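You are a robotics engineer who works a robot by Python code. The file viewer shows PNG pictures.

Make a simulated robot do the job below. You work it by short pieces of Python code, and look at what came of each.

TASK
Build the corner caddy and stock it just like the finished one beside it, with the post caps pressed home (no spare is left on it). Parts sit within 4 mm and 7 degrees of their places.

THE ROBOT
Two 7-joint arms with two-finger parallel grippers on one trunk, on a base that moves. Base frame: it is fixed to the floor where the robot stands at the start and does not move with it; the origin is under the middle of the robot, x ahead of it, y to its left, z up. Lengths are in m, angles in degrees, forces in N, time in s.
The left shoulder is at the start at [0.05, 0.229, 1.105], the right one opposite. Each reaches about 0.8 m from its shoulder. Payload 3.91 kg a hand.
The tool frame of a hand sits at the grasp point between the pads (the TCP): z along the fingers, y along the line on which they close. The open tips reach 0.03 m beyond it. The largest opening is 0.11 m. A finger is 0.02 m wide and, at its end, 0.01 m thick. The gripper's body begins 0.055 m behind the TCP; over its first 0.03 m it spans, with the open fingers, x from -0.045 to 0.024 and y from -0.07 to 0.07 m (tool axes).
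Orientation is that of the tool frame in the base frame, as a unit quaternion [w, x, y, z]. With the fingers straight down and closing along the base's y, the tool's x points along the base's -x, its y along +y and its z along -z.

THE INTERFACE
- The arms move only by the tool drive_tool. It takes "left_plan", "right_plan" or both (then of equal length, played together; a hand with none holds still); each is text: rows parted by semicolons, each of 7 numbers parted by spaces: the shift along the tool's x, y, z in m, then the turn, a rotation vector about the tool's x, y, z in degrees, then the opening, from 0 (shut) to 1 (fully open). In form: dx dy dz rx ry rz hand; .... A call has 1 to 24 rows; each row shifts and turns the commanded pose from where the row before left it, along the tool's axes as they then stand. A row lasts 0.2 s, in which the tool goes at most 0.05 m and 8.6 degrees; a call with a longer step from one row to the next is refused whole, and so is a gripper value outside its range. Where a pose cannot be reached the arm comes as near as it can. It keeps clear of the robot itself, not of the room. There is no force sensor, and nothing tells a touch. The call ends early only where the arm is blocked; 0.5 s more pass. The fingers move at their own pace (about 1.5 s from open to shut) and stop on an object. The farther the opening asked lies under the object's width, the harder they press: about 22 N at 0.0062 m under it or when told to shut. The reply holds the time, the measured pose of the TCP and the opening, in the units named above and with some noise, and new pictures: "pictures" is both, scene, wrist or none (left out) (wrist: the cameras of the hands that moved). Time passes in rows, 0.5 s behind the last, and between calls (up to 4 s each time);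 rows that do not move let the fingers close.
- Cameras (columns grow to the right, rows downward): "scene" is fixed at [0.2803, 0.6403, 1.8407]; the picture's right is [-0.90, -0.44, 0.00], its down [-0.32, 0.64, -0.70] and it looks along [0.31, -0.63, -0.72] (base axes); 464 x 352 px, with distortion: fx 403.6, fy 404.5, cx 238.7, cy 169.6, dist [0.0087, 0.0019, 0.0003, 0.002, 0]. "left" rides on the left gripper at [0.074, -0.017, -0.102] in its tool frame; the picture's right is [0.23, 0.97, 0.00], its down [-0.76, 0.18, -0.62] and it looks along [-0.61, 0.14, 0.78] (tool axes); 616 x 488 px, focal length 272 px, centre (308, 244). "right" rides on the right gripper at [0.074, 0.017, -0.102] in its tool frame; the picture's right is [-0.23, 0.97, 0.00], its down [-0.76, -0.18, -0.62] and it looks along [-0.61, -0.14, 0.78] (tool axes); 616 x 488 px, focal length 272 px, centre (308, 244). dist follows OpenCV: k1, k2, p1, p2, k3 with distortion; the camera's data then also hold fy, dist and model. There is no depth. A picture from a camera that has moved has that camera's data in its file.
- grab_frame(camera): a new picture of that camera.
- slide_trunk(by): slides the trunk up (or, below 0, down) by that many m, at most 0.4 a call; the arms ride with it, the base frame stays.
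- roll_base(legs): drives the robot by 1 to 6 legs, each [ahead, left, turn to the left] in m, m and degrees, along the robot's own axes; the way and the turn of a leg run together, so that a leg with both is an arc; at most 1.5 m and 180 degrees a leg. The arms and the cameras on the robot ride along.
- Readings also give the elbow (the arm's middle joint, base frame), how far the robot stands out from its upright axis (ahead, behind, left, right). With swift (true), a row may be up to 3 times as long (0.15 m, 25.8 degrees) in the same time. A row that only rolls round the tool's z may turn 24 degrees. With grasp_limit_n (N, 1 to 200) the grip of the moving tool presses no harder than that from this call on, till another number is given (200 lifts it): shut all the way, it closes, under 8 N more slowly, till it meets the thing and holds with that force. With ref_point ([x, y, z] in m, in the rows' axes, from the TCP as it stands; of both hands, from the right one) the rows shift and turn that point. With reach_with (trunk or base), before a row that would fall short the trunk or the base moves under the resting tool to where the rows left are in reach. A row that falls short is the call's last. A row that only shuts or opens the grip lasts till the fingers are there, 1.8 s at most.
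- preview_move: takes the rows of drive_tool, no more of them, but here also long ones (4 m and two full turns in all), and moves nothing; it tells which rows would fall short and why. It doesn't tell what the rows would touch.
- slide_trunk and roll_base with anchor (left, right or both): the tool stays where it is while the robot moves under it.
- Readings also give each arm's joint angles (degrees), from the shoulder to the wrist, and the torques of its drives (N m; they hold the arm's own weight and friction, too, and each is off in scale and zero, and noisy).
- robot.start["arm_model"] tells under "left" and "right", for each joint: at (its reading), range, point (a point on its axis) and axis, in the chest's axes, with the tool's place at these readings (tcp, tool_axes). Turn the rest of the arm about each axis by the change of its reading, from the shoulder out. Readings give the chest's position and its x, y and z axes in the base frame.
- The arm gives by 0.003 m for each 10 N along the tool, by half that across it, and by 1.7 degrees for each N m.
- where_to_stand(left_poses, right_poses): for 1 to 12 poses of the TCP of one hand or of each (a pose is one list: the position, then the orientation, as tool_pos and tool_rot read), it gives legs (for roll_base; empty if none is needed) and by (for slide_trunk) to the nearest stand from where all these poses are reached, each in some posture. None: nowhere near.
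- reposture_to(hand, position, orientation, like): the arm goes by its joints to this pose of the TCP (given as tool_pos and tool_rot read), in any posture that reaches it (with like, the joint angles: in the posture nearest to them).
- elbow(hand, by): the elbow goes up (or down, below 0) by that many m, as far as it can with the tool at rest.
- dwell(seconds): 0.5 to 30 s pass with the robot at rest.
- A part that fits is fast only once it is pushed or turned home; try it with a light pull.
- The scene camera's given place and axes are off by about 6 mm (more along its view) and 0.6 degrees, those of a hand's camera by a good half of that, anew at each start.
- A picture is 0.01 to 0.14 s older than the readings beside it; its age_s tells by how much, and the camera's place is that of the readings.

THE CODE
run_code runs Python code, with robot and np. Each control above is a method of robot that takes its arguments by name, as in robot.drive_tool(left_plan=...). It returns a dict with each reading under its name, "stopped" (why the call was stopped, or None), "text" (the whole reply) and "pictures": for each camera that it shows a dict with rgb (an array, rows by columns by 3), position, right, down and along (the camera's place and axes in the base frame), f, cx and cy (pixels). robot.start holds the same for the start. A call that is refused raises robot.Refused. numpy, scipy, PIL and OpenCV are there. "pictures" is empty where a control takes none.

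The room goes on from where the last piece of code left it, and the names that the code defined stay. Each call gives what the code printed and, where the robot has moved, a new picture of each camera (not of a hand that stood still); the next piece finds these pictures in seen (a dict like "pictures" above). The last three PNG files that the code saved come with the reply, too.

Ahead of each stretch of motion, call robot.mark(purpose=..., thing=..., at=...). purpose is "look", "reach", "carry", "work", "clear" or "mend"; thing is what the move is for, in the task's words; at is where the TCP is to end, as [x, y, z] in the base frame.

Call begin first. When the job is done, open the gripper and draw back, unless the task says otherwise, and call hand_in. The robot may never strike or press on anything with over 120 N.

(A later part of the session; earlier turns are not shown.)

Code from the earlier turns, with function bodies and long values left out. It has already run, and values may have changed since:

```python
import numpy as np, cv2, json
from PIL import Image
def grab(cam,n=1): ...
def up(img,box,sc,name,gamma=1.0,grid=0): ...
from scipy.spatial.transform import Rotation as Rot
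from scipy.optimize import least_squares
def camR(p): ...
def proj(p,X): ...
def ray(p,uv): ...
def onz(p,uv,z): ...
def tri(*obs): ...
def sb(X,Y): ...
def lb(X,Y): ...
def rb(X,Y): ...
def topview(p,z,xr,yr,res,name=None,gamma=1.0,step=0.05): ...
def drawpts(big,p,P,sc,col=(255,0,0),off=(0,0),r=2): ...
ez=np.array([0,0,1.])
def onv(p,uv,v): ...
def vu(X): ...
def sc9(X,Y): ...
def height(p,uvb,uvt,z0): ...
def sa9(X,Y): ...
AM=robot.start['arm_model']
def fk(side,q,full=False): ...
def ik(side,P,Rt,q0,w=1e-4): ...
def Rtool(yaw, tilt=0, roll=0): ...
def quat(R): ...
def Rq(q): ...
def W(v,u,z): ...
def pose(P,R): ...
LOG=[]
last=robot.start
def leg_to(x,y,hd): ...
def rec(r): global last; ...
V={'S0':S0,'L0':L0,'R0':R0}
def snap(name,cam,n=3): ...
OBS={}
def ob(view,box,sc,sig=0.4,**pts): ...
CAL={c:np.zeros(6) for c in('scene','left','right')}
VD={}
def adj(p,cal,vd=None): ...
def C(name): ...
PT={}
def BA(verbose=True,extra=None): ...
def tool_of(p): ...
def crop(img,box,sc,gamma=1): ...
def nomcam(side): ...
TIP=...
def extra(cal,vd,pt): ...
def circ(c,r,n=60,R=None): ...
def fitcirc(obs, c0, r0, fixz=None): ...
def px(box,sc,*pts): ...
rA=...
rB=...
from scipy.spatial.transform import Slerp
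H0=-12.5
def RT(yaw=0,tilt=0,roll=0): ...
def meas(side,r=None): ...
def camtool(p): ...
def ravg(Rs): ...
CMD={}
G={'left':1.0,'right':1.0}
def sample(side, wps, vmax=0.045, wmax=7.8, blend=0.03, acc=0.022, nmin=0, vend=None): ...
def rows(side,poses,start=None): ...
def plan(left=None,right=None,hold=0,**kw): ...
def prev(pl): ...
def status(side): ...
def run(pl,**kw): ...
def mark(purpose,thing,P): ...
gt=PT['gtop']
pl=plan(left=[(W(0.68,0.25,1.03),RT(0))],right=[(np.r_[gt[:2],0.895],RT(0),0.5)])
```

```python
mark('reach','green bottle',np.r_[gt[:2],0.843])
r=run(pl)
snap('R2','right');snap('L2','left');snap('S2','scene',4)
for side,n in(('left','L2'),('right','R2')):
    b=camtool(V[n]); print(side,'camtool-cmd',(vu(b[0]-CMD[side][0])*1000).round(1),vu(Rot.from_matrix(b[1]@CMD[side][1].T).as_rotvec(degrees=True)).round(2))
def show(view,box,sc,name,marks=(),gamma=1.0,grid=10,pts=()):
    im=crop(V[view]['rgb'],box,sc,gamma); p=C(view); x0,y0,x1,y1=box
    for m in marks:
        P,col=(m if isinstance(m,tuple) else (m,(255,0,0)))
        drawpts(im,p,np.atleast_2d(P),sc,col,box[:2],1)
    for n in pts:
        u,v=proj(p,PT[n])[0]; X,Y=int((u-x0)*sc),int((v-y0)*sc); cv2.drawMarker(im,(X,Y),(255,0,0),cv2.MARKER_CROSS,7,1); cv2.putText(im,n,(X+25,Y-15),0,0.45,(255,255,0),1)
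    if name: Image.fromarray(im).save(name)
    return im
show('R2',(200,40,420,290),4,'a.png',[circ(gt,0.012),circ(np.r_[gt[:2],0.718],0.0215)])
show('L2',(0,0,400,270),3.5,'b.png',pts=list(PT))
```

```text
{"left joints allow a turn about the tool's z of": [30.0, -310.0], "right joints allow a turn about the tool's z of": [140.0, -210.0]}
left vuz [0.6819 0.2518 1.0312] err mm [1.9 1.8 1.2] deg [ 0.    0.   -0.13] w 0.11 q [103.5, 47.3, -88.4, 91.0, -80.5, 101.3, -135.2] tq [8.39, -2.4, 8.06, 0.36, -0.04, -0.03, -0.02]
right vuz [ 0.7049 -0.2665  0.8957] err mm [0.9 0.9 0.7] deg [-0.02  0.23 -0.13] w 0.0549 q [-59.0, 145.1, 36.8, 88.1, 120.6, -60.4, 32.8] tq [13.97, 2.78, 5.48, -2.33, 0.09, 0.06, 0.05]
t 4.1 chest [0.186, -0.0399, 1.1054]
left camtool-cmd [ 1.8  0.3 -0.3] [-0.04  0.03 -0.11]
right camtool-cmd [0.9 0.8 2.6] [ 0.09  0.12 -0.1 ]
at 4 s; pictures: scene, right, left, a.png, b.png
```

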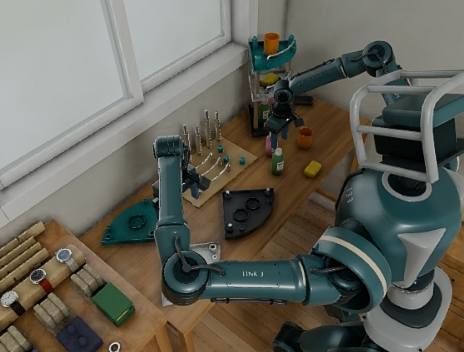

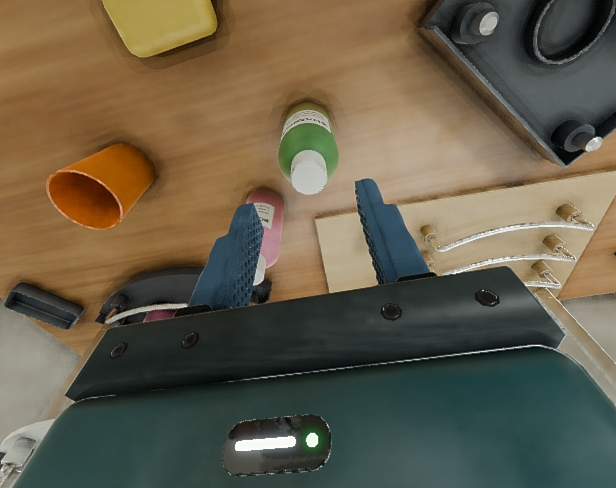

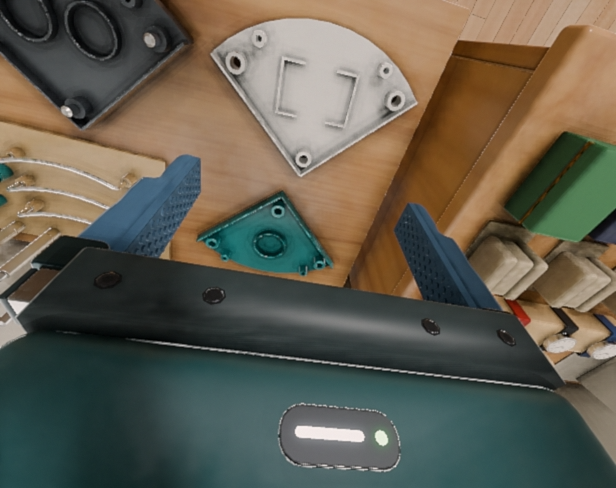

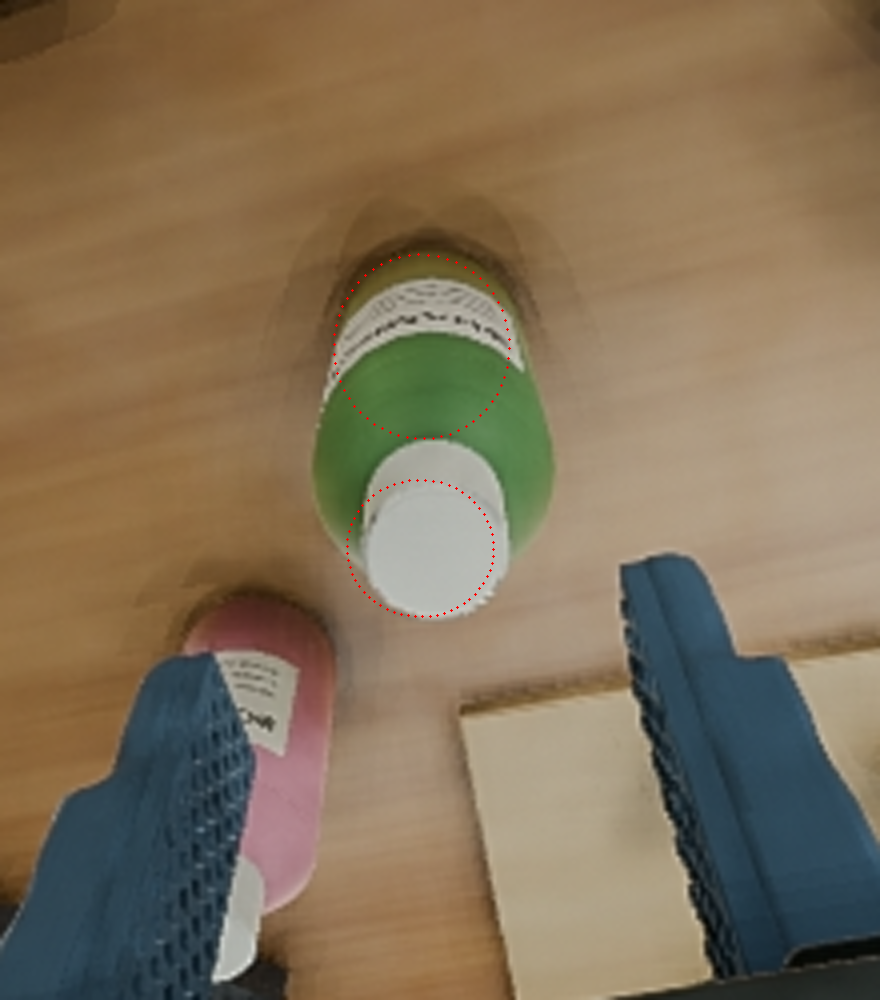

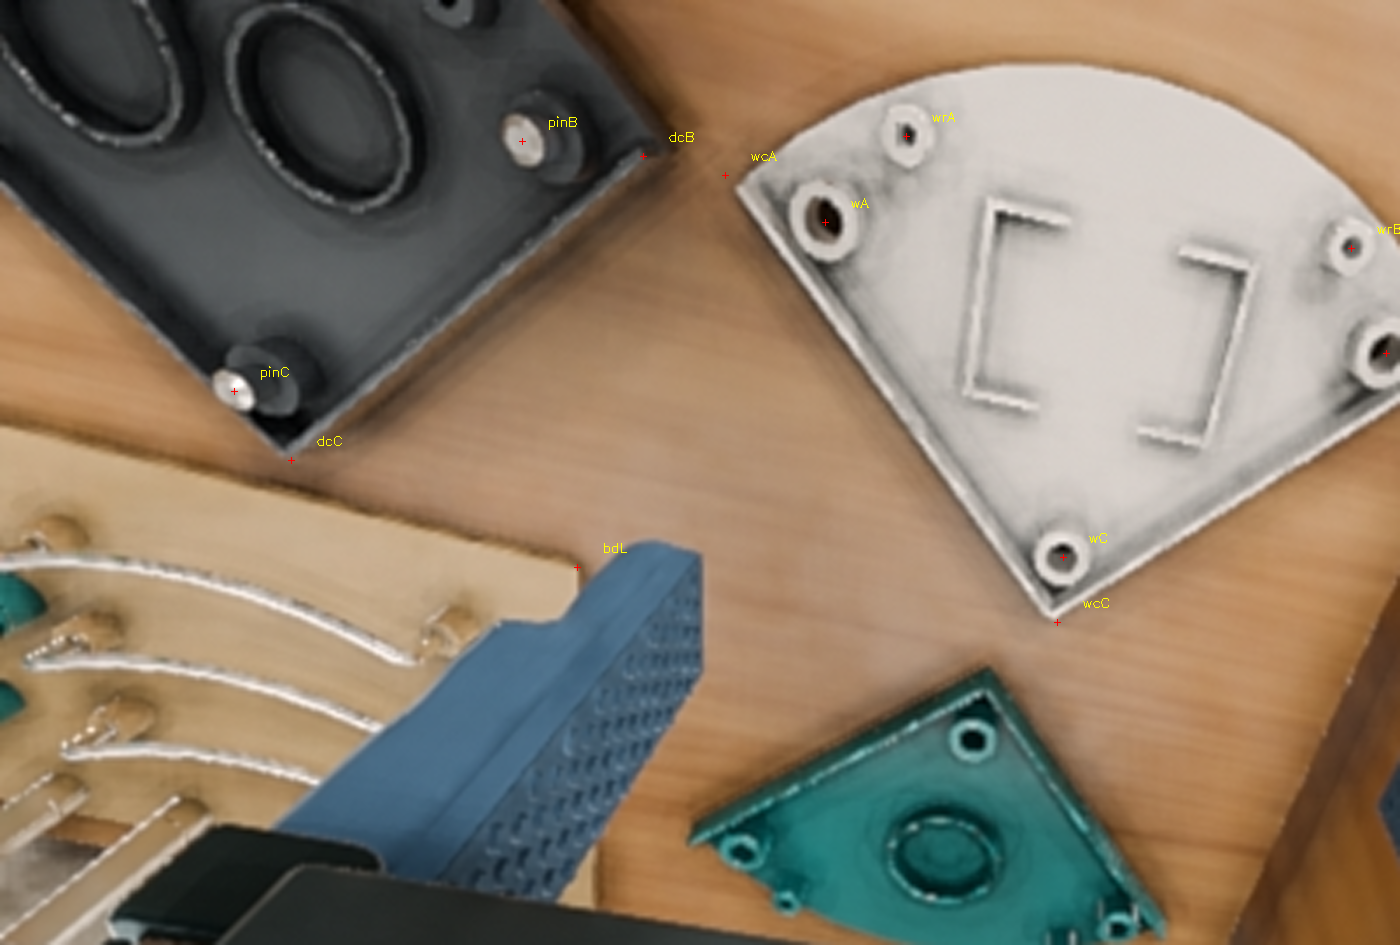

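```python
ob('R2',(200,40),4,0.5,gtop=(433,551))
ob('R2',(200,40),4,0.8,bdR=(461,713))
ob('L2',(0,0),3.5,0.5,pinB=(523,140),pinC=(232,390),wA=(825,218),wC=(1062,557),wrA=(908,134),wrB=(1352,247))
for k in list(OBS):
    if k[1][:2] in('wc',) : del OBS[k]
rb_=np.r_[rB[0][:2],0]; ra_=np.r_[rA[0][:2],0]
pl=plan(right=[(np.r_[gt[:2],0.843],None),(np.r_[gt[:2],0.93],None),(rb_+ez*0.93,None),(rb_+ez*0.862,None)])
prev(pl)
print(last['right_elbow'],last['left_elbow'])
show('R2',(410,0,616,300),4,'a.png',pts=['pinA','pinC','bdL'])
show('R2',(0,130,200,340),5,'b.png',gamma=0.7)
```

```text
13 rows: right hand would fall short: row 7, 8, 9, 10, 11, 12, 13 (row 7: joint 1, 2 at its end (1 is at the shoulder); short by 0.037 m and 0.0 degrees; another posture of the arm reaches the last pose; with reach_with the robot looks for a place from which the rows are in reach)
[0.3748, -0.487, 1.2254] [0.5435, 0.3344, 1.1614]
at 4 s; pictures: scene, a.png, b.png
```

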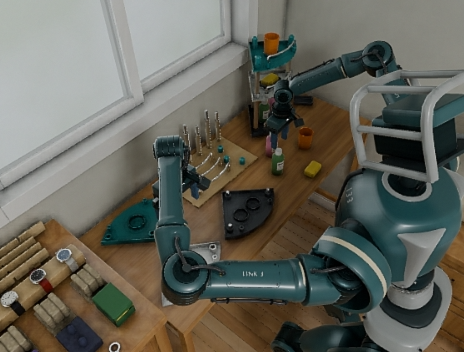

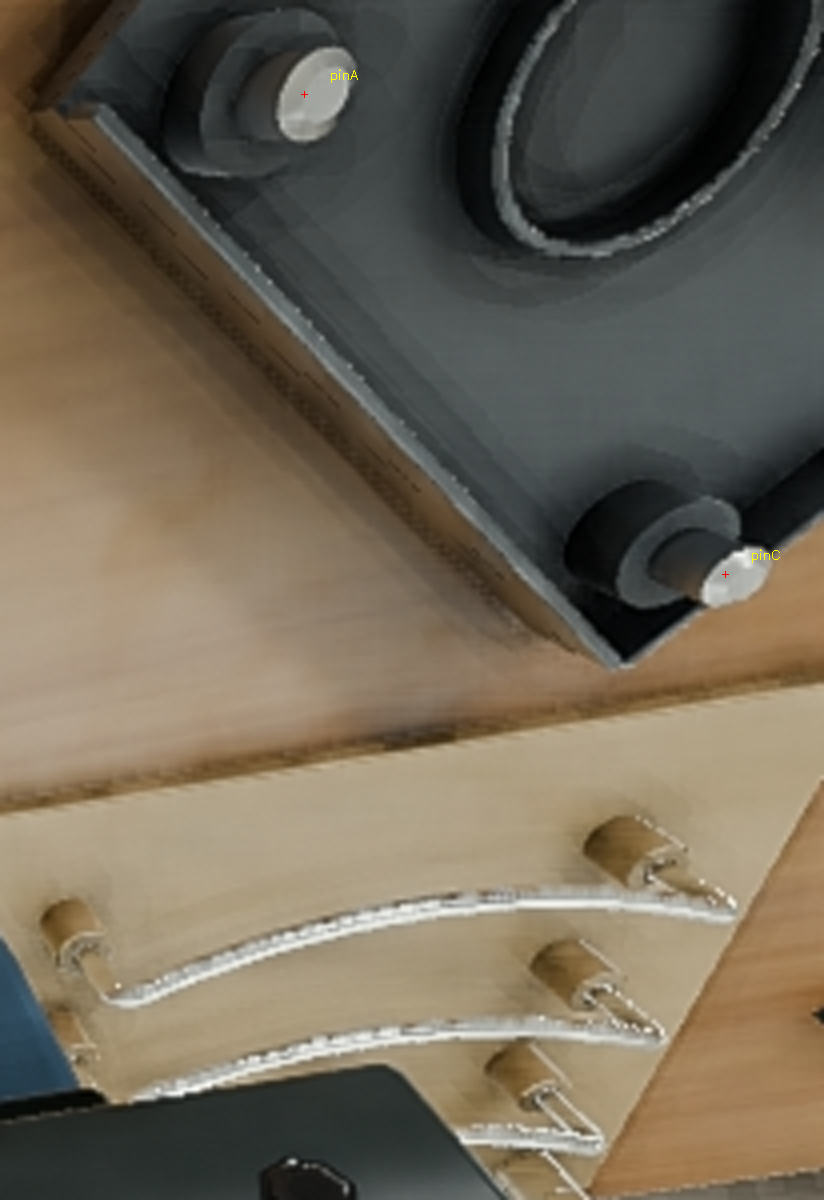

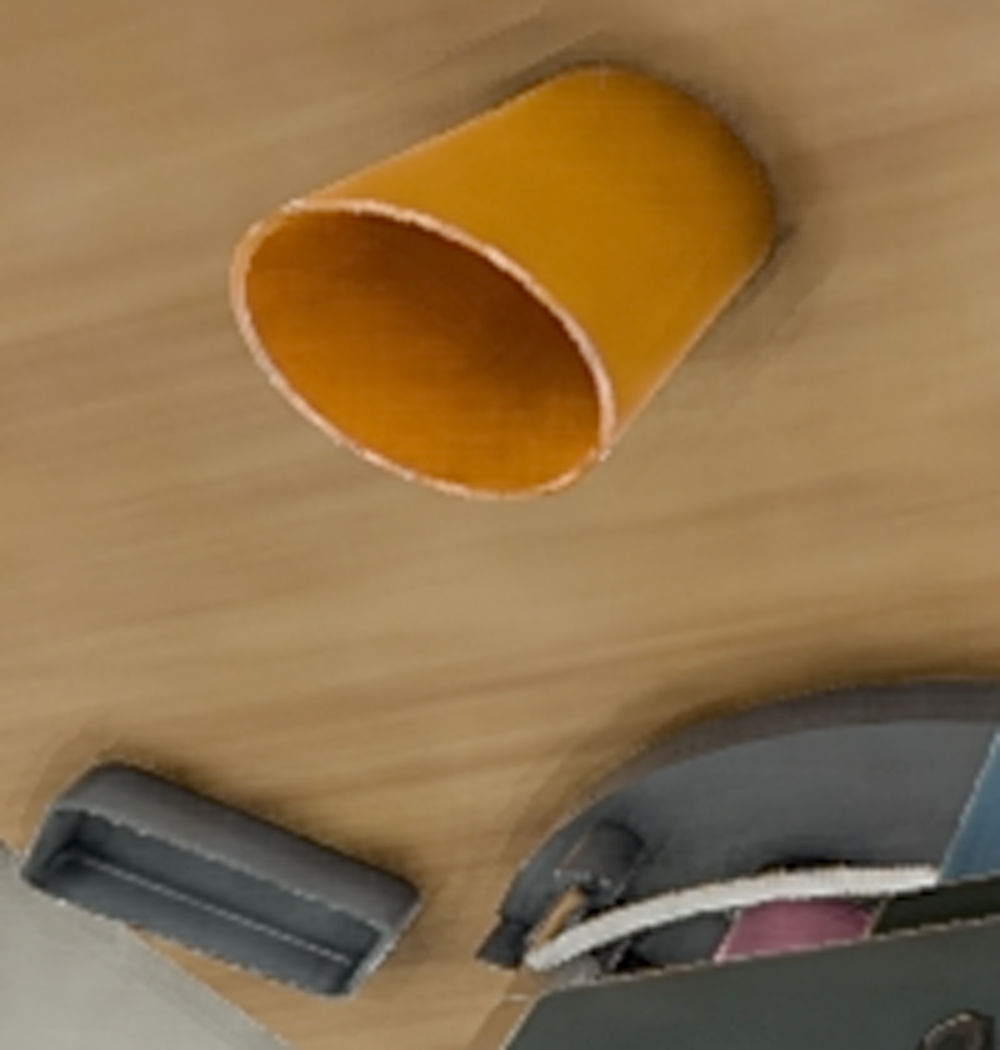

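```python
def chest(r=None):
    r=r or last; return np.array(r['chest position']),np.array(r['chest axes']).T
Pc,Rc=chest(); print(Rc[:,0])
if Rc[1,0]>0: Rc=Rc.T
def chest(r=None):
    r=r or last; R=np.array(r['chest axes']); h=np.radians(r['robot x, y, heading'][2])
    if abs(R[1,0]-np.sin(h))>abs(R[0,1]-np.sin(h)): R=R.T
    return np.array(r['chest position']),R
def stand(v,u,h): return W(v,u,h),Rot.from_euler('z',H0,degrees=True).as_matrix()
def ikw(side,P,R,q0,st=None,w=1e-4):
    Pc,Rc=st or chest(); return ik(side,Rc.T@(P-Pc),Rc.T@R,np.array(q0,float),w)
def fkw(side,q,st=None):
    Pc,Rc=st or chest(); P,R,pts,axs=fk(side,q,True); return Pc+Rc@P,Rc@R,Pc+pts@Rc.T
print(vu(fkw('right',last['right_joint angles'])[0]),vu(fkw('left',last['left_joint angles'])[0]))
rng=np.random.default_rng(0)
def sols(side,P,R,n=30,st=None):
    rg=np.array(AM[side]['range']); out=[]
    for i in range(n):
        q,e,a=ikw(side,P,R,rng.uniform(rg[:,0],rg[:,1]),st,1e-5)
        if e<0.001 and a<0.3: out.append(q)
    return out
def jpath(side,qa,qb,st=None):
    T=[fkw(side,qa+(qb-qa)*t,st) for t in np.linspace(0,1,15)]
    Ps=np.array([t[0] for t in T]); d=Ps[-1]-Ps[0]; 
    tt=np.clip((Ps-Ps[0])@d/max(d@d,1e-9),0,1); dev=np.linalg.norm(Ps-Ps[0]-tt[:,None]*d,axis=1).max()
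    return dev,min(Ps[0,2],Ps[-1,2])-Ps[:,2].min(),max(np.degrees(np.arccos(-t[1][2,2])) for t in T),np.array([vu(p) for p in Ps])
q0=np.array(last['right_joint angles'])
for nm,A,Bp in(('green->ring',W(0.69,-0.267,1.0),rb_+ez*1.0),('same',W(0.69,-0.267,1.0),W(0.69,-0.267,1.0)),('back->green',W(0.55,-0.37,1.0),W(0.69,-0.267,0.95))):
    qa,e,a=ikw('right',A,RT(0),q0); print(nm,qa.round(0),e,a)
    for qb in sols('right',Bp,RT(0),24):
        if qb[1]<90:
            d,s_,tl,Ps=jpath('right',qa,qb); print('  ',qb.round(0),'dev %.2f sink %.2f tilt %.0f'%(d,s_,tl),Ps[7].round(2))
```

```text
[ 0.976  -0.2176  0.    ]
[ 0.7036 -0.2657  0.8963] [0.6813 0.2512 1.0305]
green->ring [-47. 143.  39.  90. 125. -73.  32.] 3.405613102684755e-07 0.0002574272719123158
code18:27: RuntimeWarning: invalid value encountered in arccos
  return dev,min(Ps[0,2],Ps[-1,2])-Ps[:,2].min(),max(np.degrees(np.arccos(-t[1][2,2])) for t in T),np.array([vu(p) for p in Ps])
   [  92.   10.  -78.   79.  -90.  103. -111.] dev 0.37 sink 0.01 tilt nan [ 0.77 -0.51  1.09]
   [ 102.   11.  -91.   79.  -79.   93. -112.] dev 0.38 sink 0.00 tilt nan [ 0.78 -0.52  1.07]
   [ 124.    4. -124.   79.  -48.   72. -123.] dev 0.37 sink 0.00 tilt nan [ 0.8  -0.49  1.  ]
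   [  83.    7.  -64.   79.   78. -113.   68.] dev 0.29 sink 0.15 tilt nan [ 0.59 -0.47  0.88]
   [ 98.  11. -85.  79.  97. -97.  69.] dev 0.28 sink 0.12 tilt nan [ 0.61 -0.45  0.89]
   [  83.    7.  -64.   79.   78. -113.   68.] dev 0.29 sink 0.15 tilt nan [ 0.59 -0.47  0.88]
   [  83.    7.  -64.   79.   78. -113.   68.] dev 0.29 sink 0.15 tilt nan [ 0.59 -0.47  0.88]
   [  99.   11.  -88.   79.  -82.   96. -111.] dev 0.38 sink 0.00 tilt nan [ 0.78 -0.52  1.07]
   [ 99.  11. -86.  79.  97. -97.  69.] dev 0.28 sink 0.12 tilt nan [ 0.61 -0.44  0.89]
same [-47. 143.  39.  90. 125. -73.  32.] 3.405613102684755e-07 0.0002574272719123158
   [103.  49. -93.  90.  98. -97.  41.] dev 0.30 sink 0.08 tilt nan [ 0.57 -0.52  0.96]
   [ 129.   41. -134.   90.  120.  -76.   34.] dev 0.29 sink 0.10 tilt nan [ 0.59 -0.47  0.92]
   [  80.   45.  -60.   90.  -98.  113. -139.] dev 0.36 sink 0.02 tilt nan [ 0.73 -0.5   1.19]
   [ 133.   38. -140.   90.  -56.   73. -148.] dev 0.39 sink 0.02 tilt nan [ 0.74 -0.56  1.04]
   [ 120.   46. -118.   90.  110.  -85.   38.] dev 0.29 sink 0.09 tilt nan [ 0.58 -0.5   0.94]
   [  80.   45.  -60.   90.  -98.  113. -139.] dev 0.36 sink 0.02 tilt nan [ 0.73 -0.5   1.19]
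back->green [-10. 118.  11. 117. 114. -77.  30.] 3.4317326390646943e-06 0.0032890332581918505
   [ 118.   45. -124.   92.  109.  -76.   39.] dev 0.08 sink 0.05 tilt nan [ 0.59 -0.35  0.9 ]
   [ 102.   49. -101.   92.  -82.   88. -139.] dev 0.21 sink 0.00 tilt nan [ 0.75 -0.38  1.11]
   [  68.   43.  -51.   92.   73. -113.   40.] dev 0.09 sink 0.04 tilt nan [ 0.58 -0.42  0.93]
   [  68.   43.  -51.   92.   73. -113.   40.] dev 0.09 sink 0.04 tilt nan [ 0.58 -0.42  0.93]
   [ 107.   49. -107.   92.  101.  -85.   41.] dev 0.08 sink 0.05 tilt nan [ 0.58 -0.38  0.91]
   [  80.   48.  -69.   92.  -97.  103. -138.] dev 0.23 sink 0.00 tilt nan [ 0.73 -0.37  1.14]
   [  72.   46.  -58.   92.   78. -109.   41.] dev 0.09 sink 0.04 tilt nan [ 0.58 -0.42  0.93]
   [  68.   43.  -51.   92.   73. -113.   40.] dev 0.09 sink 0.04 tilt nan [ 0.58 -0.42  0.93]
   [  88.   50.  -81.   92.  -91.   98. -138.] dev 0.22 sink 0.00 tilt nan [ 0.74 -0.37  1.13]
   [  68.   43.  -51.   92.   73. -113.   40.] dev 0.09 sink 0.04 tilt nan [ 0.58 -0.42  0.93]
at 4 s; pictures: none, as the robot has not moved
```

```python
import warnings; warnings.filterwarnings('ignore')
def jpath(side,qa,qb,st=None):
    T=[fkw(side,qa+(qb-qa)*t,st) for t in np.linspace(0,1,15)]
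    Ps=np.array([t[0] for t in T]); d=Ps[-1]-Ps[0]; 
    tt=np.clip((Ps-Ps[0])@d/max(d@d,1e-9),0,1); dev=np.linalg.norm(Ps-Ps[0]-tt[:,None]*d,axis=1).max()
    return dev,min(Ps[0,2],Ps[-1,2])-Ps[:,2].min(),max(np.degrees(np.arccos(np.clip(-t[1][2,2],-1,1))) for t in T),np.array([vu(p) for p in Ps])
for us in (-0.11,-0.02):
  st=stand(0.39,us,1.105)
  for nm,A,Bp in(('green->ring',W(0.704,-0.267,0.97),rb_+ez*0.97),('green->green',W(0.704,-0.267,0.93),W(0.704,-0.267,0.93))):
    sa=[q for q in sols('right',A,RT(0),30,st) if q[1]>90 and q[4]>0]; sa.sort(key=lambda q:q[1]); print(us,nm,[q.round(0) for q in sa[:1]+sa[-1:]])
    sb_=[q for q in sols('right',Bp,RT(0),30,st) if q[1]<90 and q[4]>0]
    for qa in sa[:1]+sa[-1:]:
      for qb in sb_[:5]:
        d,s_,tl,Ps=jpath('right',qa,qb,st); print('  ',qb.round(0),'dev %.2f sink %.2f tilt %.0f'%(d,s_,tl),Ps[7].round(2))
```

```text
-0.11 green->ring []
-0.11 green->green [array([-47., 142.,  47., 134., 107., -60.,  79.]), array([-43., 145.,  43., 134., 110., -55.,  77.])]
   [ 109.   48. -107.  134.   97.  -80.   83.] dev 0.17 sink 0.00 tilt 26 [ 0.71 -0.41  0.94]
   [  63.   44.  -58.  134.   85. -112.   84.] dev 0.18 sink 0.02 tilt 11 [ 0.69 -0.44  0.93]
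   [ 109.   49. -106.  134.   97.  -80.   83.] dev 0.17 sink 0.00 tilt 26 [ 0.71 -0.41  0.94]
   [ 124.   44. -123.  134.  103.  -68.   81.] dev 0.16 sink 0.00 tilt 34 [ 0.72 -0.38  0.94]
   [ 97.  50. -94. 134.  94. -88.  84.] dev 0.17 sink 0.00 tilt 21 [ 0.71 -0.42  0.94]
   [ 109.   48. -107.  134.   97.  -80.   83.] dev 0.17 sink 0.00 tilt 27 [ 0.71 -0.41  0.94]
   [  63.   44.  -58.  134.   85. -112.   84.] dev 0.18 sink 0.02 tilt 12 [ 0.69 -0.44  0.94]
   [ 109.   49. -106.  134.   97.  -80.   83.] dev 0.17 sink 0.00 tilt 27 [ 0.71 -0.41  0.94]
   [ 124.   44. -123.  134.  103.  -68.   81.] dev 0.17 sink 0.00 tilt 35 [ 0.72 -0.38  0.95]
   [ 97.  50. -94. 134.  94. -88.  84.] dev 0.18 sink 0.00 tilt 22 [ 0.71 -0.42  0.94]
-0.02 green->ring [array([-51., 113.,  60., 135., 105., -84.,  64.]), array([-40., 117.,  47., 135., 107., -78.,  62.])]
   [ 123.    8. -105.  119.  115.  -67.  100.] dev 0.07 sink 0.00 tilt 53 [ 0.74 -0.18  1.  ]
   [ 166.  -18. -136.  119.    4.   39. -136.] dev 0.31 sink 0.00 tilt 110 [ 0.85 -0.09  1.21]
   [ 96.  11. -84. 119.  98. -94. 108.] dev 0.07 sink 0.03 tilt 40 [ 0.73 -0.24  0.94]
   [  86.    9.  -76.  119.   93. -104.  109.] dev 0.08 sink 0.04 tilt 37 [ 0.72 -0.26  0.93]
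   [ 99.  11. -87. 119. 100. -90. 108.] dev 0.07 sink 0.02 tilt 42 [ 0.73 -0.23  0.95]
   [ 123.    8. -105.  119.  115.  -67.  100.] dev 0.07 sink 0.00 tilt 52 [ 0.74 -0.17  1.  ]
   [ 166.  -18. -136.  119.    4.   39. -136.] dev 0.30 sink 0.00 tilt 107 [ 0.84 -0.08  1.21]
   [ 96.  11. -84. 119.  98. -94. 108.] dev 0.06 sink 0.02 tilt 39 [ 0.73 -0.23  0.95]
   [  86.    9.  -76.  119.   93. -104.  109.] dev 0.07 sink 0.04 tilt 36 [ 0.73 -0.25  0.93]
   [ 99.  11. -87. 119. 100. -90. 108.] dev 0.06 sink 0.02 tilt 41 [ 0.74 -0.22  0.95]
-0.02 green->green [array([-26., 138.,  18., 136., 112., -50.,  57.]), array([-26., 138.,  18., 136., 112., -50.,  57.])]
   [ 135.   62. -136.  136.  100.  -73.   64.] dev 0.10 sink 0.01 tilt 28 [ 0.69 -0.31  0.93]
   [ 113.   69. -112.  136.   96.  -84.   66.] dev 0.10 sink 0.01 tilt 19 [ 0.68 -0.34  0.93]
   [  60.   66.  -54.  136.   88. -104.   66.] dev 0.09 sink 0.01 tilt 7 [ 0.68 -0.35  0.93]
   [  47.   60.  -38.  136.   85. -113.   66.] dev 0.09 sink 0.01 tilt 5 [ 0.68 -0.35  0.93]
   [ 112.   69. -110.  136.   95.  -85.   66.] dev 0.10 sink 0.01 tilt 19 [ 0.68 -0.34  0.93]
   [ 135.   62. -136.  136.  100.  -73.   64.] dev 0.10 sink 0.01 tilt 28 [ 0.69 -0.31  0.93]
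   [ 113.   69. -112.  136.   96.  -84.   66.] dev 0.10 sink 0.01 tilt 19 [ 0.68 -0.34  0.93]
   [  60.   66.  -54.  136.   88. -104.   66.] dev 0.09 sink 0.01 tilt 7 [ 0.68 -0.35  0.93]
   [  47.   60.  -38.  136.   85. -113.   66.] dev 0.09 sink 0.01 tilt 5 [ 0.68 -0.35  0.93]
   [ 112.   69. -110.  136.   95.  -85.   66.] dev 0.10 sink 0.01 tilt 19 [ 0.68 -0.34  0.93]
at 4 s; pictures: none, as the robot has not moved
```

```python
def fuse(name):
    p=V[name]
    if p['cam']=='scene' or 'raw' in p: return
    p['raw']={k:p[k] for k in('position','right','down','along')}
    a=camtool(p); b=meas(p['cam'],p['read']); P=(a[0]+b[0])/2; R=ravg([a[1],b[1]]); n=nomcam(p['cam'])
    p['tool']=(P,R); p['position']=P+R@n['position']
    for k in('right','down','along'): p[k]=R@n[k]
for n in V: fuse(n)
def snap(name,cam,n=3):
    p=grab(cam,n); p['read']={k:v for k,v in last.items() if k not in('pictures','arm_model')}; p['cam']=cam; V[name]=p
    if cam!='scene': p['cmd']=CMD[cam]
    fuse(name); VD.pop(name,None); return p
V['R2']['cmd']=CMD['right'];V['L2']['cmd']=CMD['left']
ob('R2',(410,0),4,0.5,pinA=(315,94),pinC=(736,577))
ob('R2',(0,130),5,1.0,cuptop=(424,349))
del OBS[('R2','cuptop')]
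BA(extra=extra)
def tcp(name):
    # tool pose of a view, as corrected by the fit
    p=V[name]; P,R=p['tool']; vd=VD.get(name,np.zeros(6)); Rd=Rot.from_rotvec(vd[3:]).as_matrix()
    return p['position']+vd[:3]+Rd@(P-p['position']),Rd@R
print('tcp-cmd',vu(tcp('R2')[0]-CMD['right'][0])*1000,vu(tcp('L2')[0]-CMD['left'][0])*1000)
gt=PT['gtop']
show('R2',(260,90,360,210),8,'a.png',[circ(gt,0.0115),circ(np.r_[gt[:2],0.718],0.0215),circ(np.r_[gt[:2],0.795],0.0225)])
```

```text
cost 17.814110159876563 117
scene [ 1.0221 -1.6763 -1.5751] [-0.2879 -0.2115 -0.6132] +- [4.5 4.5 4.4] [0.18 0.18 0.21]
left [-0.0405  2.495   4.4643] [-0.0795 -0.2982  0.0108] +- [0.4 0.5 0.5] [0.17 0.13 0.1 ]
right [ 0.1703 -2.6562 -0.1777] [ 0.055  -0.2712 -0.0018] +- [0.4 0.5 0.6] [0.17 0.12 0.12]
L0 [-0.4 -0.1 -0.1] [-0.    0.01 -0.01]
L1 [ 0.2  0.1 -0.1] [ 0.    0.   -0.01]
L2 [ 0.2  0.1 -0.3] [ 0.01 -0.01  0.01]
R0 [ 0.2 -0.1  0.2] [ 0.   -0.02 -0.01]
R1 [-0.1  0.2  0. ] [-0.    0.01  0.01]
R2 [-0.1 -0.1  0.2] [0.   0.   0.01]
pinA [ 0.6098 -0.2702  0.768 ] [0.8 0.6 1. ] {'L1': 0.2, 'R1': 0.3, 'L0': 0.2, 'R0': 0.4, 'R2': 0.1}
pinB [ 0.6613 -0.0699  0.768 ] [0.9 0.7 1. ] {'L1': 0.3, 'L0': 0.5, 'S0': 0.4, 'L2': 0.2}
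pinC [ 0.7326 -0.1952  0.768 ] [1.  0.7 1. ] {'L1': 0.1, 'R1': 0.2, 'S0': 0.4, 'L2': 0.3, 'R2': 0.2}
brA [ 0.5883 -0.2382  0.7531] [0.8 0.7 1.1] {'L1': 0.2, 'R1': 0.3, 'L0': 0.2, 'R0': 0.5}
brB [ 0.627  -0.0874  0.7531] [0.9 0.7 1.1] {'L1': 0.1, 'L0': 0.2, 'R0': 0.7, 'S0': 0.2}
dcC [ 0.7613 -0.2017  0.7494] [1.5 1.1 1.4] {'L1': 0.2, 'R1': 0.2}
dcA [ 0.5998 -0.2971  0.7494] [1.  0.8 1.4] {'L1': 0.0, 'R1': 0.1, 'L0': 0.2}
dcB [ 0.6653 -0.0411  0.7494] [1.3 1.2 1.4] {'L1': 0.4, 'L0': 0.7}
wA [0.6832 0.0118 0.7365] [1.  0.8 1.3] {'L1': 0.1, 'L0': 0.6, 'R0': 0.3, 'S0': 0.3, 'L2': 0.3}
wB [0.7222 0.2144 0.7365] [1.3 1.4 1.3] {'L1': 0.0, 'L0': 0.1, 'S0': 0.1}
wC [0.8012 0.0941 0.7365] [1.4 1.  1.3] {'L1': 0.1, 'L0': 0.5, 'R0': 0.1, 'S0': 0.3, 'L2': 0.3}
wrA [0.6595 0.0426 0.7374] [1.  0.8 1.3] {'L1': 0.0, 'L0': 0.2, 'R0': 0.4, 'S0': 0.2, 'L2': 0.3}
wrB [0.689  0.195  0.7374] [1.2 1.2 1.3] {'L1': 0.0, 'L0': 0.0, 'S0': 0.1, 'L2': 0.0}
bdR [ 0.7263 -0.4475  0.7223] [1.4 1.2 1.7] {'L1': 0.2, 'R1': 0.4, 'L0': 1.1, 'S0': 0.3, 'R2': 0.3}
bdL [ 0.8135 -0.1195  0.7223] [1.7 1.2 1.7] {'L1': 0.3, 'R1': 0.7, 'L0': 0.8, 'S0': 0.3}
cap1 [ 0.7681 -0.3903  0.7479] [1.7 1.3 2. ] {'L1': 0.8, 'R1': 0.3, 'L0': 1.4, 'S0': 0.4}
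gtop [ 0.6298 -0.4116  0.8312] [0.8 0.7 1.3] {'L1': 0.3, 'R1': 1.1, 'S0': 0.2, 'R2': 0.2}
cuptop [ 0.5829 -0.5987  0.7933] [3.7 3.4 5.7] {'R1': 0.3, 'S0': 0.6}
tcp-cmd [0.7755 0.7428 1.8609] [2.0621 1.2078 0.1609]
at 4 s; pictures: a.png
```

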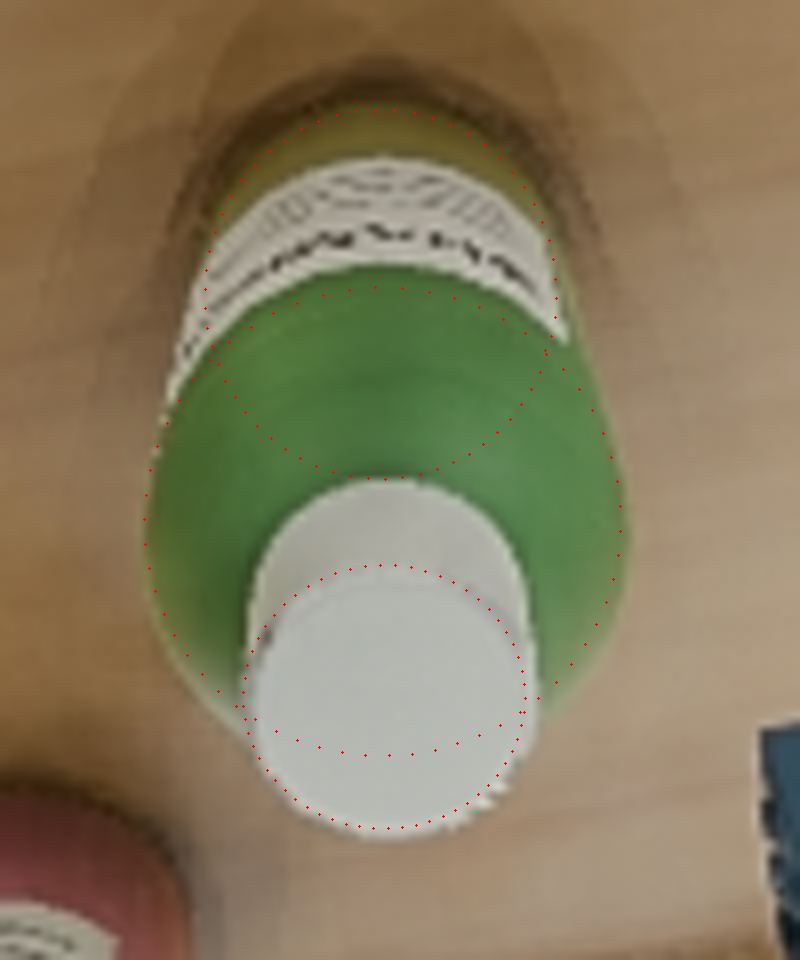

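```python
def sync(side,est,a=1.0,ar=0.6):
    P,R=CMD[side]; CMD[side]=(P+a*(est[0]-P),Slerp([0,1],Rot.from_matrix([R,est[1]]))(ar).as_matrix())
sync('right',tcp('R2'),0.85);sync('left',tcp('L2'),0.85)
gb=np.r_[gt[:2],0]+W(0.0002,0.0004,0)
pl=plan(right=[(gb+ez*0.865,RT(0),0.57),(gb+ez*0.792,None,0.57)],vmax=0.035)
pl['right'].append((pl['right'][-1][0],pl['right'][-1][1],0.33))
mark('reach','green bottle',gb+ez*0.792)
r=run(pl)
snap('R3','right')
show('R3',(150,40,470,300),3,'a.png',[circ(gb+ez*0.718,0.0225)])
```

```text
{'right hand out of reach, approached as far as the arm can': 'row 3 (row 3: joint 1, 2 at its end (1 is at the shoulder); short by 0.004 m and 0.0 degrees)', "right joints allow a turn about the tool's z of": [130.0, -200.0]}
right vuz [ 0.7024 -0.2677  0.8305] err mm [-1.8 -2.5 38.5] deg [ 0.05 -0.46 -0.02] w 0.063 q [-66.7, 146.5, 35.1, 87.0, 116.9, -52.3, 34.7] tq [14.75, 1.46, 5.04, -1.61, 0.02, 0.13, 0.08]
t 5.1 chest [0.186, -0.0399, 1.1054]
at 5 s; pictures: scene, right, a.png
```

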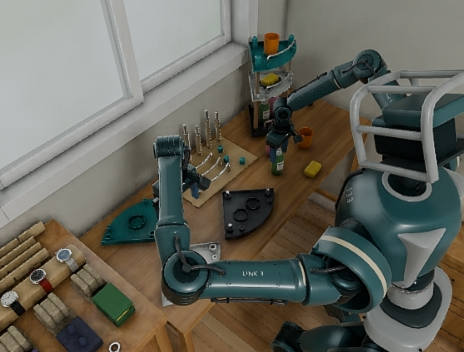

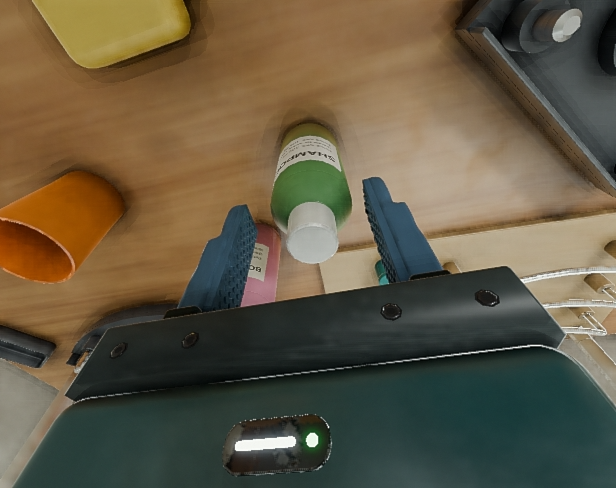

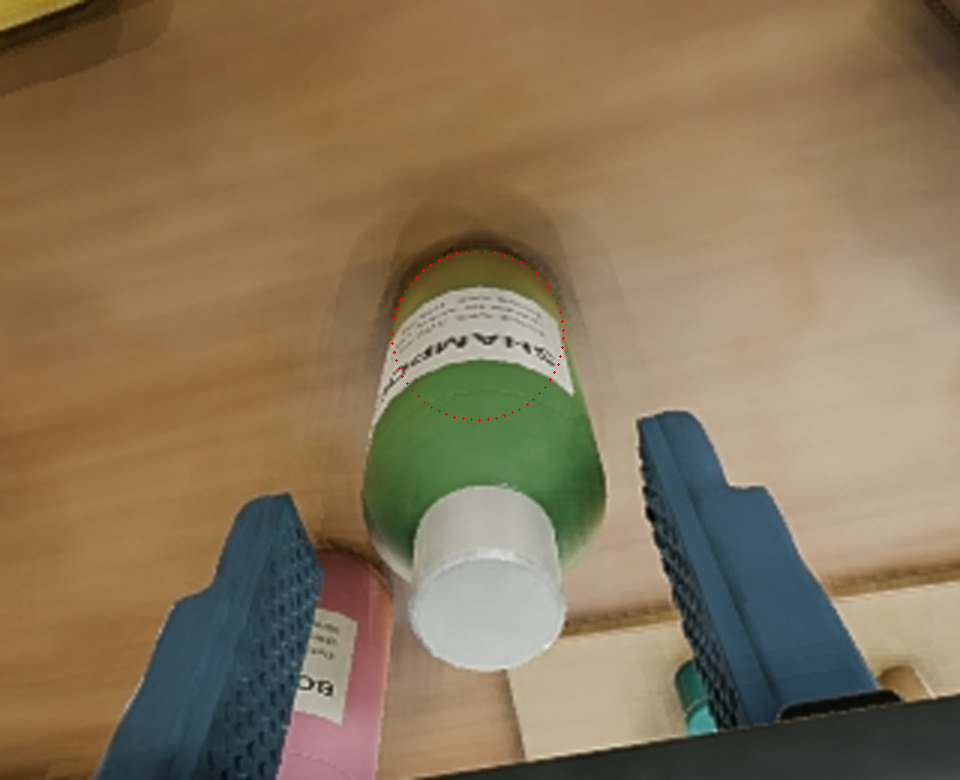

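```python
def run(pl,check=True,**kw):
    if check:
        a={}
        for s,ps in pl.items():
            if len(ps)>24: ps=[ps[int(round(i))] for i in np.linspace(0,len(ps)-1,24)]
            a[s+'_plan']='; '.join(rows(s,ps)[0])
        t=robot.preview_move(**a)['text']
        if 'every row is in reach' not in t: raise RuntimeError('preview: '+t)
    n=len(list(pl.values())[0]); nc=-(-n//24); cuts=np.linspace(0,n,nc+1).round().astype(int)
    for a,b in zip(cuts[:-1],cuts[1:]):
        args={};ends={}
        for s,ps in pl.items():
            rw,ends[s]=rows(s,ps[a:b]); args[s+'_plan']='; '.join(rw)
        r=rec(robot.drive_tool(pictures='none',**args,**kw))
        for s in pl: CMD[s]=ends[s]; G[s]=pl[s][b-1][2]
        LOG[-1]['cmd']={s:CMD[s] for s in CMD}
        short=[k for k in r if 'out of reach' in k]
        if r['stopped'] or short:
            for s in pl: status(s); CMD[s]=meas(s)
            raise RuntimeError('STOPPED '+r['text'])
    extra_=[k for k in r if k not in robot.start and k not in('pictures',)]
    if extra_: print({k:r[k] for k in extra_})
    for s in pl: status(s)
    print('t',r['time_s'],'chest',r['chest position'])
    return r
def grip(pl,side,g,n=1):
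    for s in pl:
        p=pl[s][-1]; pl[s]+= [(p[0],p[1],g if s==side else p[2])]*n
    return pl
CMD['right']=V['R3']['tool']; G['right']=0.57
def trunk(by,**kw):
    z0=last['chest position'][2]
    r=rec(robot.slide_trunk(by=by,**kw)); 
    if r['stopped']: print(r['text'])
    for s in CMD:
        if kw.get('anchor') not in(s,'both'): CMD[s]=(CMD[s][0]+ez*by,CMD[s][1])
        status(s)
    print(r['chest position'],r['trunk travel left (down, up)'],r['stands out'])
trunk(-0.038)
```

```text
left vuz [0.6815 0.25   0.992 ] err mm [-0.2 -1.  -0.1] deg [ 0.   -0.01 -0.06] w 0.11 q [103.9, 47.2, -88.7, 91.0, -80.3, 101.2, -135.2] tq [7.76, -1.8, 7.81, 0.66, -0.15, -0.15, -0.05]
right vuz [ 0.7017 -0.2668  0.7934] err mm [-0.7  0.3  0.9] deg [ 0.04 -0.03  0.03] w 0.063 q [-66.2, 146.6, 34.6, 87.2, 117.3, -52.1, 34.5] tq [13.74, 2.13, 5.05, -2.21, 0.01, 0.14, 0.05]
[0.1861, -0.0407, 1.066] [-0.287, 0.216] [0.561, 0.295, 0.506, 0.464]
at 6 s; pictures: scene, right, left
```

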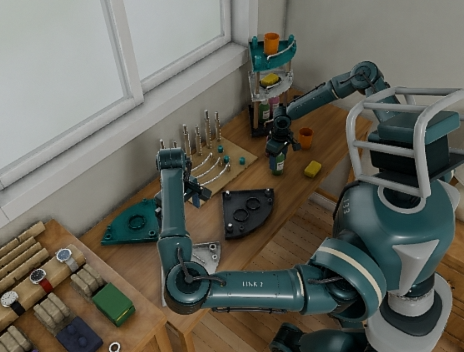

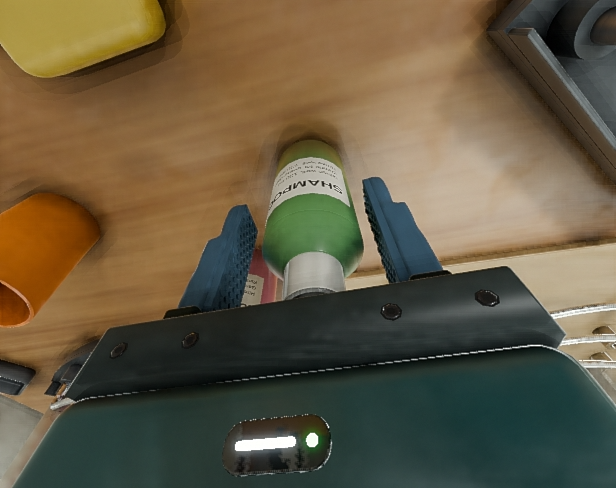

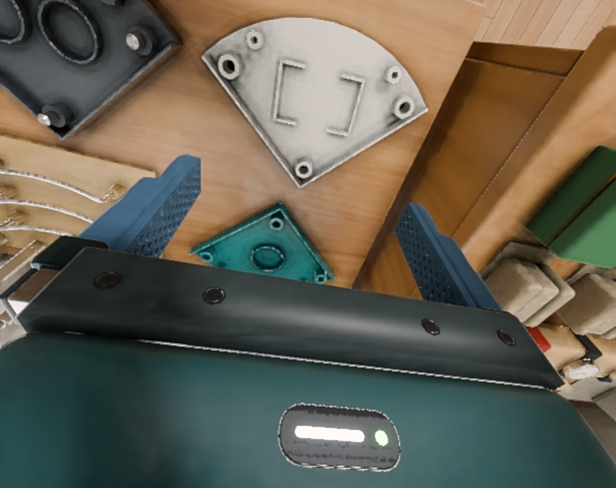

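```python
snap('R4','right');snap('L4','left')
qq=np.array(last['right_joint angles'],float)
for zz in (0.90,0.93):
  q=qq.copy()
  for t in np.linspace(0,1,6):
    st=stand(0.19+t*0.19,-0.02*t,1.067); q,e,a=ikw('right',W(0.702,-0.267,zz),RT(0),q,st); print(zz,t.round(1),q.round(0),round(e*1000,1),round(a,1))
  for qb in [x for x in sols('right',rb_+ez*zz,RT(0),30,st) if x[1]<90 and x[4]>60][:6]:
    d,s_,tl,Ps=jpath('right',q,qb,st); print('  ',qb.round(0),'dev %.2f sink %.2f tilt %.0f'%(d,s_,tl),Ps[4].round(2),Ps[7].round(2),Ps[10].round(2))
```

```text
0.9 0.0 [-54. 144.  38.  89. 123. -65.  32.] 0.0 0.0
0.9 0.2 [-49. 141.  35.  99. 120. -63.  38.] 0.0 0.0
0.9 0.4 [-44. 138.  33. 109. 117. -61.  43.] 0.0 0.0
0.9 0.6 [-39. 135.  30. 118. 115. -60.  48.] 0.0 0.0
0.9 0.8 [-35. 133.  28. 126. 112. -59.  53.] 0.0 0.0
0.9 1.0 [-30. 130.  25. 134. 109. -59.  58.] 0.0 0.0
   [102.  11. -95. 118.  99. -82. 106.] dev 0.06 sink 0.01 tilt 42 [ 0.72 -0.32  0.9 ] [ 0.74 -0.22  0.89] [ 0.72 -0.08  0.92]
   [  82.   10.  -79.  118.   87. -103.  107.] dev 0.07 sink 0.04 tilt 33 [ 0.71 -0.33  0.89] [ 0.72 -0.25  0.86] [ 0.72 -0.12  0.87]
   [ 87.  11. -83. 118.  91. -97. 107.] dev 0.07 sink 0.03 tilt 35 [ 0.71 -0.33  0.89] [ 0.72 -0.24  0.87] [ 0.72 -0.11  0.89]
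   [  72.    7.  -71.  118.   81. -113.  106.] dev 0.08 sink 0.06 tilt 30 [ 0.7  -0.34  0.88] [ 0.71 -0.27  0.84] [ 0.71 -0.14  0.85]
   [ 109.   10. -101.  118.  103.  -75.  104.] dev 0.06 sink 0.00 tilt 46 [ 0.72 -0.31  0.91] [ 0.74 -0.2   0.91] [ 0.72 -0.06  0.93]
   [  72.    7.  -71.  118.   81. -113.  106.] dev 0.08 sink 0.06 tilt 30 [ 0.7  -0.34  0.88] [ 0.71 -0.27  0.84] [ 0.71 -0.14  0.85]
0.93 0.0 [-51. 144.  39.  88. 124. -69.  31.] 0.0 0.0
0.93 0.2 [-46. 141.  37.  98. 122. -67.  37.] 0.0 0.0
0.93 0.4 [-41. 137.  34. 108. 120. -66.  42.] 0.0 0.0
0.93 0.6 [-36. 134.  32. 117. 118. -65.  47.] 0.0 0.0
0.93 0.8 [-31. 131.  30. 125. 116. -65.  51.] 0.0 0.0
0.93 1.0 [-26. 128.  28. 133. 114. -65.  56.] 0.0 0.0
   [ 95.  11. -84. 117.  97. -94. 107.] dev 0.06 sink 0.02 tilt 38 [ 0.71 -0.32  0.92] [ 0.73 -0.24  0.91] [ 0.72 -0.1   0.93]
   [ 141.    1. -121.  117.  135.  -50.   85.] dev 0.10 sink 0.00 tilt 63 [ 0.73 -0.27  0.96] [ 0.74 -0.13  1.01] [0.66 0.01 1.03]
   [109.  11. -95. 117. 106. -80. 104.] dev 0.06 sink 0.00 tilt 45 [ 0.72 -0.31  0.93] [ 0.74 -0.21  0.93] [ 0.72 -0.07  0.96]
   [109.  11. -96. 117. 106. -80. 104.] dev 0.05 sink 0.00 tilt 45 [ 0.72 -0.31  0.93] [ 0.74 -0.21  0.93] [ 0.72 -0.07  0.96]
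   [110.  11. -97. 117. 107. -79. 103.] dev 0.05 sink 0.00 tilt 46 [ 0.72 -0.31  0.93] [ 0.74 -0.21  0.94] [ 0.72 -0.07  0.96]
at 6 s; pictures: none, as the robot has not moved
```

```python
CMD['right']=((V['R4']['tool'][0]+CMD['right'][0])/2,CMD['right'][1])
P0,R0_=CMD['right']
G['right']=0.3
pl=plan(right=[(P0+ez*0.04,None),(np.r_[P0[:2],0.945],RT(0))])
pl['right']=[(P0,R0_,0.3)]+pl['right']
mark('carry','green bottle',rb_+ez*0.812)
r=run(pl)
snap('R5','right')
```

```text
{"right joints allow a turn about the tool's z of": [140.0, -210.0]}
right vuz [ 0.7027 -0.2686  0.9449] err mm [ 0.4 -1.7 -0.1] deg [ 0.2   0.25 -0.02] w 0.0443 q [-51.3, 142.7, 41.9, 87.3, 122.8, -72.4, 31.6] tq [14.05, 3.76, 6.25, -2.97, 0.12, 0.04, 0.04]
t 8.4 chest [0.1874, -0.0412, 1.0683]
at 8 s; pictures: scene, right
```

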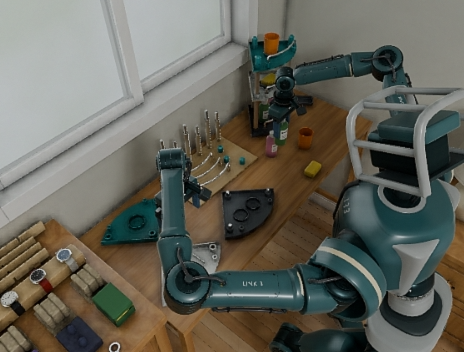

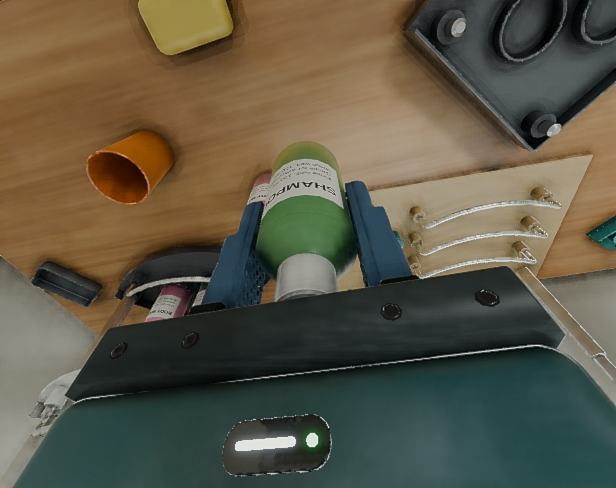

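```python
B=W(0.38,-0.02,0)
lg=leg_to(B[0],B[1],-12.5); print(lg)
r=rec(robot.roll_base(legs=[lg],anchor='right')); print(r['text'])
snap('L6','left');snap('R6','right')
CMD['left']=V['L6']['tool'];CMD['right']=V['R6']['tool']
q=np.array(last['right_joint angles'],float)
for qb in [x for x in sols('right',rb_+ez*0.93,RT(0),30) if x[1]<90 and x[4]>60][:8]:
    d,s_,tl,Ps=jpath('right',q,qb); print('  ',qb.round(0),'dev %.2f sink %.2f tilt %.0f'%(d,s_,tl),Ps[4].round(2),Ps[7].round(2),Ps[10].round(2))
```

```text
[0.19129453576361533, -0.01982074200060349, 0.1999999999999993]
time_s: 12.9
left_tool_pos: [0.9014, 0.039, 0.9924]
left_tool_rot: [0.0, 0.108, 0.994, 0.0]
left_gripper_width: 0.11
left_joint angles: [103.8, 47.3, -88.8, 91.1, -80.3, 101.1, -135.2]
left_joint torques: [8.21, -1.8, 8.23, 0.45, -0.05, -0.05, -0.05]
left_elbow: [0.7264, 0.2751, 1.1228]
right_tool_pos: [0.6264, -0.4138, 0.9447]
right_tool_rot: [-0.001, 0.108, 0.994, 0.002]
right_gripper_width: 0.0443
right_joint angles: [-26.9, 124.2, 33.4, 133.1, 114.3, -71.1, 56.6]
right_joint torques: [7.48, 5.31, 5.44, -2.12, 0.11, 0.05, 0.04]
right_elbow: [0.4099, -0.6002, 1.2233]
trunk travel left (down, up): [-0.287, 0.216]
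robot x, y, heading: [0.3709, -0.103, -12.6]
stands out: [0.539, 0.295, 0.506, 0.551]
chest position: [0.3683, -0.1003, 1.0678]
chest axes: [[0.9767, -0.2146, 0.0001], [0.2146, 0.9767, 0.0], [-0.0001, 0.0, 1.0]]
   [ 130.    6. -113.  118.  122.  -60.   94.] dev 0.08 sink 0.00 tilt 56 [ 0.73 -0.28  0.96] [ 0.74 -0.16  0.99] [ 0.69 -0.02  1.01]
   [ 116.   11. -101.  118.  110.  -74.  102.] dev 0.06 sink 0.00 tilt 48 [ 0.72 -0.3   0.95] [ 0.74 -0.19  0.95] [ 0.71 -0.05  0.98]
   [ 95.  11. -84. 118.  98. -94. 107.] dev 0.06 sink 0.01 tilt 38 [ 0.71 -0.32  0.93] [ 0.73 -0.23  0.92] [ 0.72 -0.1   0.94]
   [ 91.  11. -81. 118.  95. -98. 107.] dev 0.06 sink 0.02 tilt 37 [ 0.71 -0.32  0.93] [ 0.73 -0.24  0.91] [ 0.72 -0.11  0.93]
at 13 s; pictures: scene, left
```

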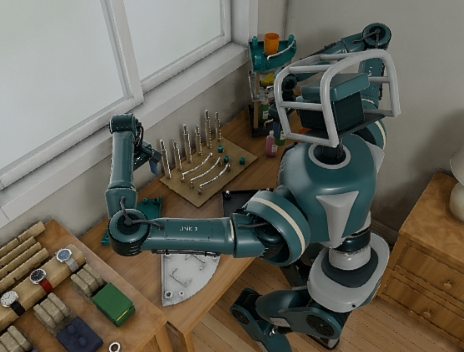

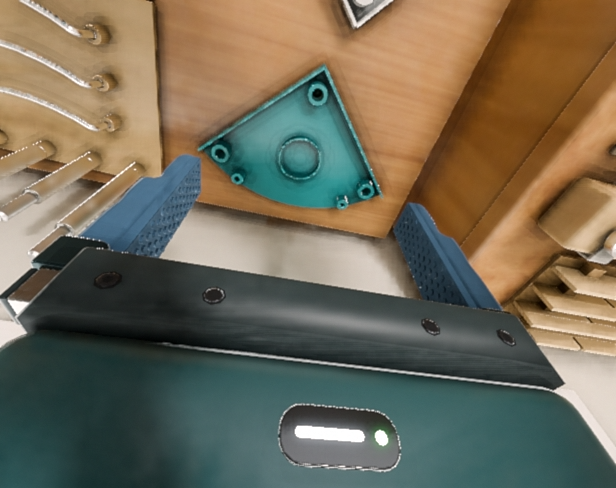

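```python
rA=fitcirc([(C('L1'),px((155,0),5,(485,209),(392,310),(500,449),(592,335),(420,235),(555,250),(425,405),(570,415))),(C('R1'),px((466,66),5,(590,305),(634,360),(406,450),(460,507),(480,345),(560,465)))],[0.64,-0.2,0.745],0.022)
rB=fitcirc([(C('L1'),px((155,0),5,(747,296),(655,405),(747,518),(841,410),(680,325),(818,326),(685,490),(815,490)))],[0.65,-0.15,0.745],0.022,rA[0][2]); print(rA,rB)
rb_=np.r_[rB[0][:2],0]; ra_=np.r_[rA[0][:2],0]
def repost(side,P,R,like):
    r=rec(robot.reposture_to(hand=side,position=[float(x) for x in P],orientation=quat(R),like=[float(x) for x in like]))
    CMD[side]=(np.array(P),R); print(r['stopped']); status(side); print(r['time_s'],r['chest position'],r[side+'_elbow'])
mark('carry','green bottle',rb_+ez*0.812)
repost('right',rb_+ez*0.915,RT(0),[97,11,-87,118,98,-91,107])
snap('R7','right')
show('R7',(120,0,520,280),3,'a.png',[circ(rB[0][:3],0.025),circ(rA[0][:3],0.025)],pts=['pinA','pinB','pinC','brA','brB'],gamma=0.7)
```

```text
(array([ 0.6395, -0.2045,  0.7461,  0.0249]), np.float64(0.37375487909540944)) (array([ 0.6555, -0.1404,  0.7461,  0.0248]), np.float64(0.5307001343824699))
Traceback (most recent call last):
  File "code26", line 9, in <module>
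    repost('right',rb_+ez*0.915,RT(0),[97,11,-87,118,98,-91,107])
    ~~~~~~^^^^^^^^^^^^^^^^^^^^^^^^^^^^^^^^^^^^^^^^^^^^^^^^^^^^^^^
  File "code26", line 6, in repost
    r=rec(robot.reposture_to(hand=side,position=[float(x) for x in P],orientation=quat(R),like=[float(x) for x in like]))
          ~~~~~~~~~~~~~~~~~~^^^^^^^^^^^^^^^^^^^^^^^^^^^^^^^^^^^^^^^^^^^^^^^^^^^^^^^^^^^^^^^^^^^^^^^^^^^^^^^^^^^^^^^^^^^^
Refused: it found no way there; nothing moved
at 13 s; pictures: scene
```

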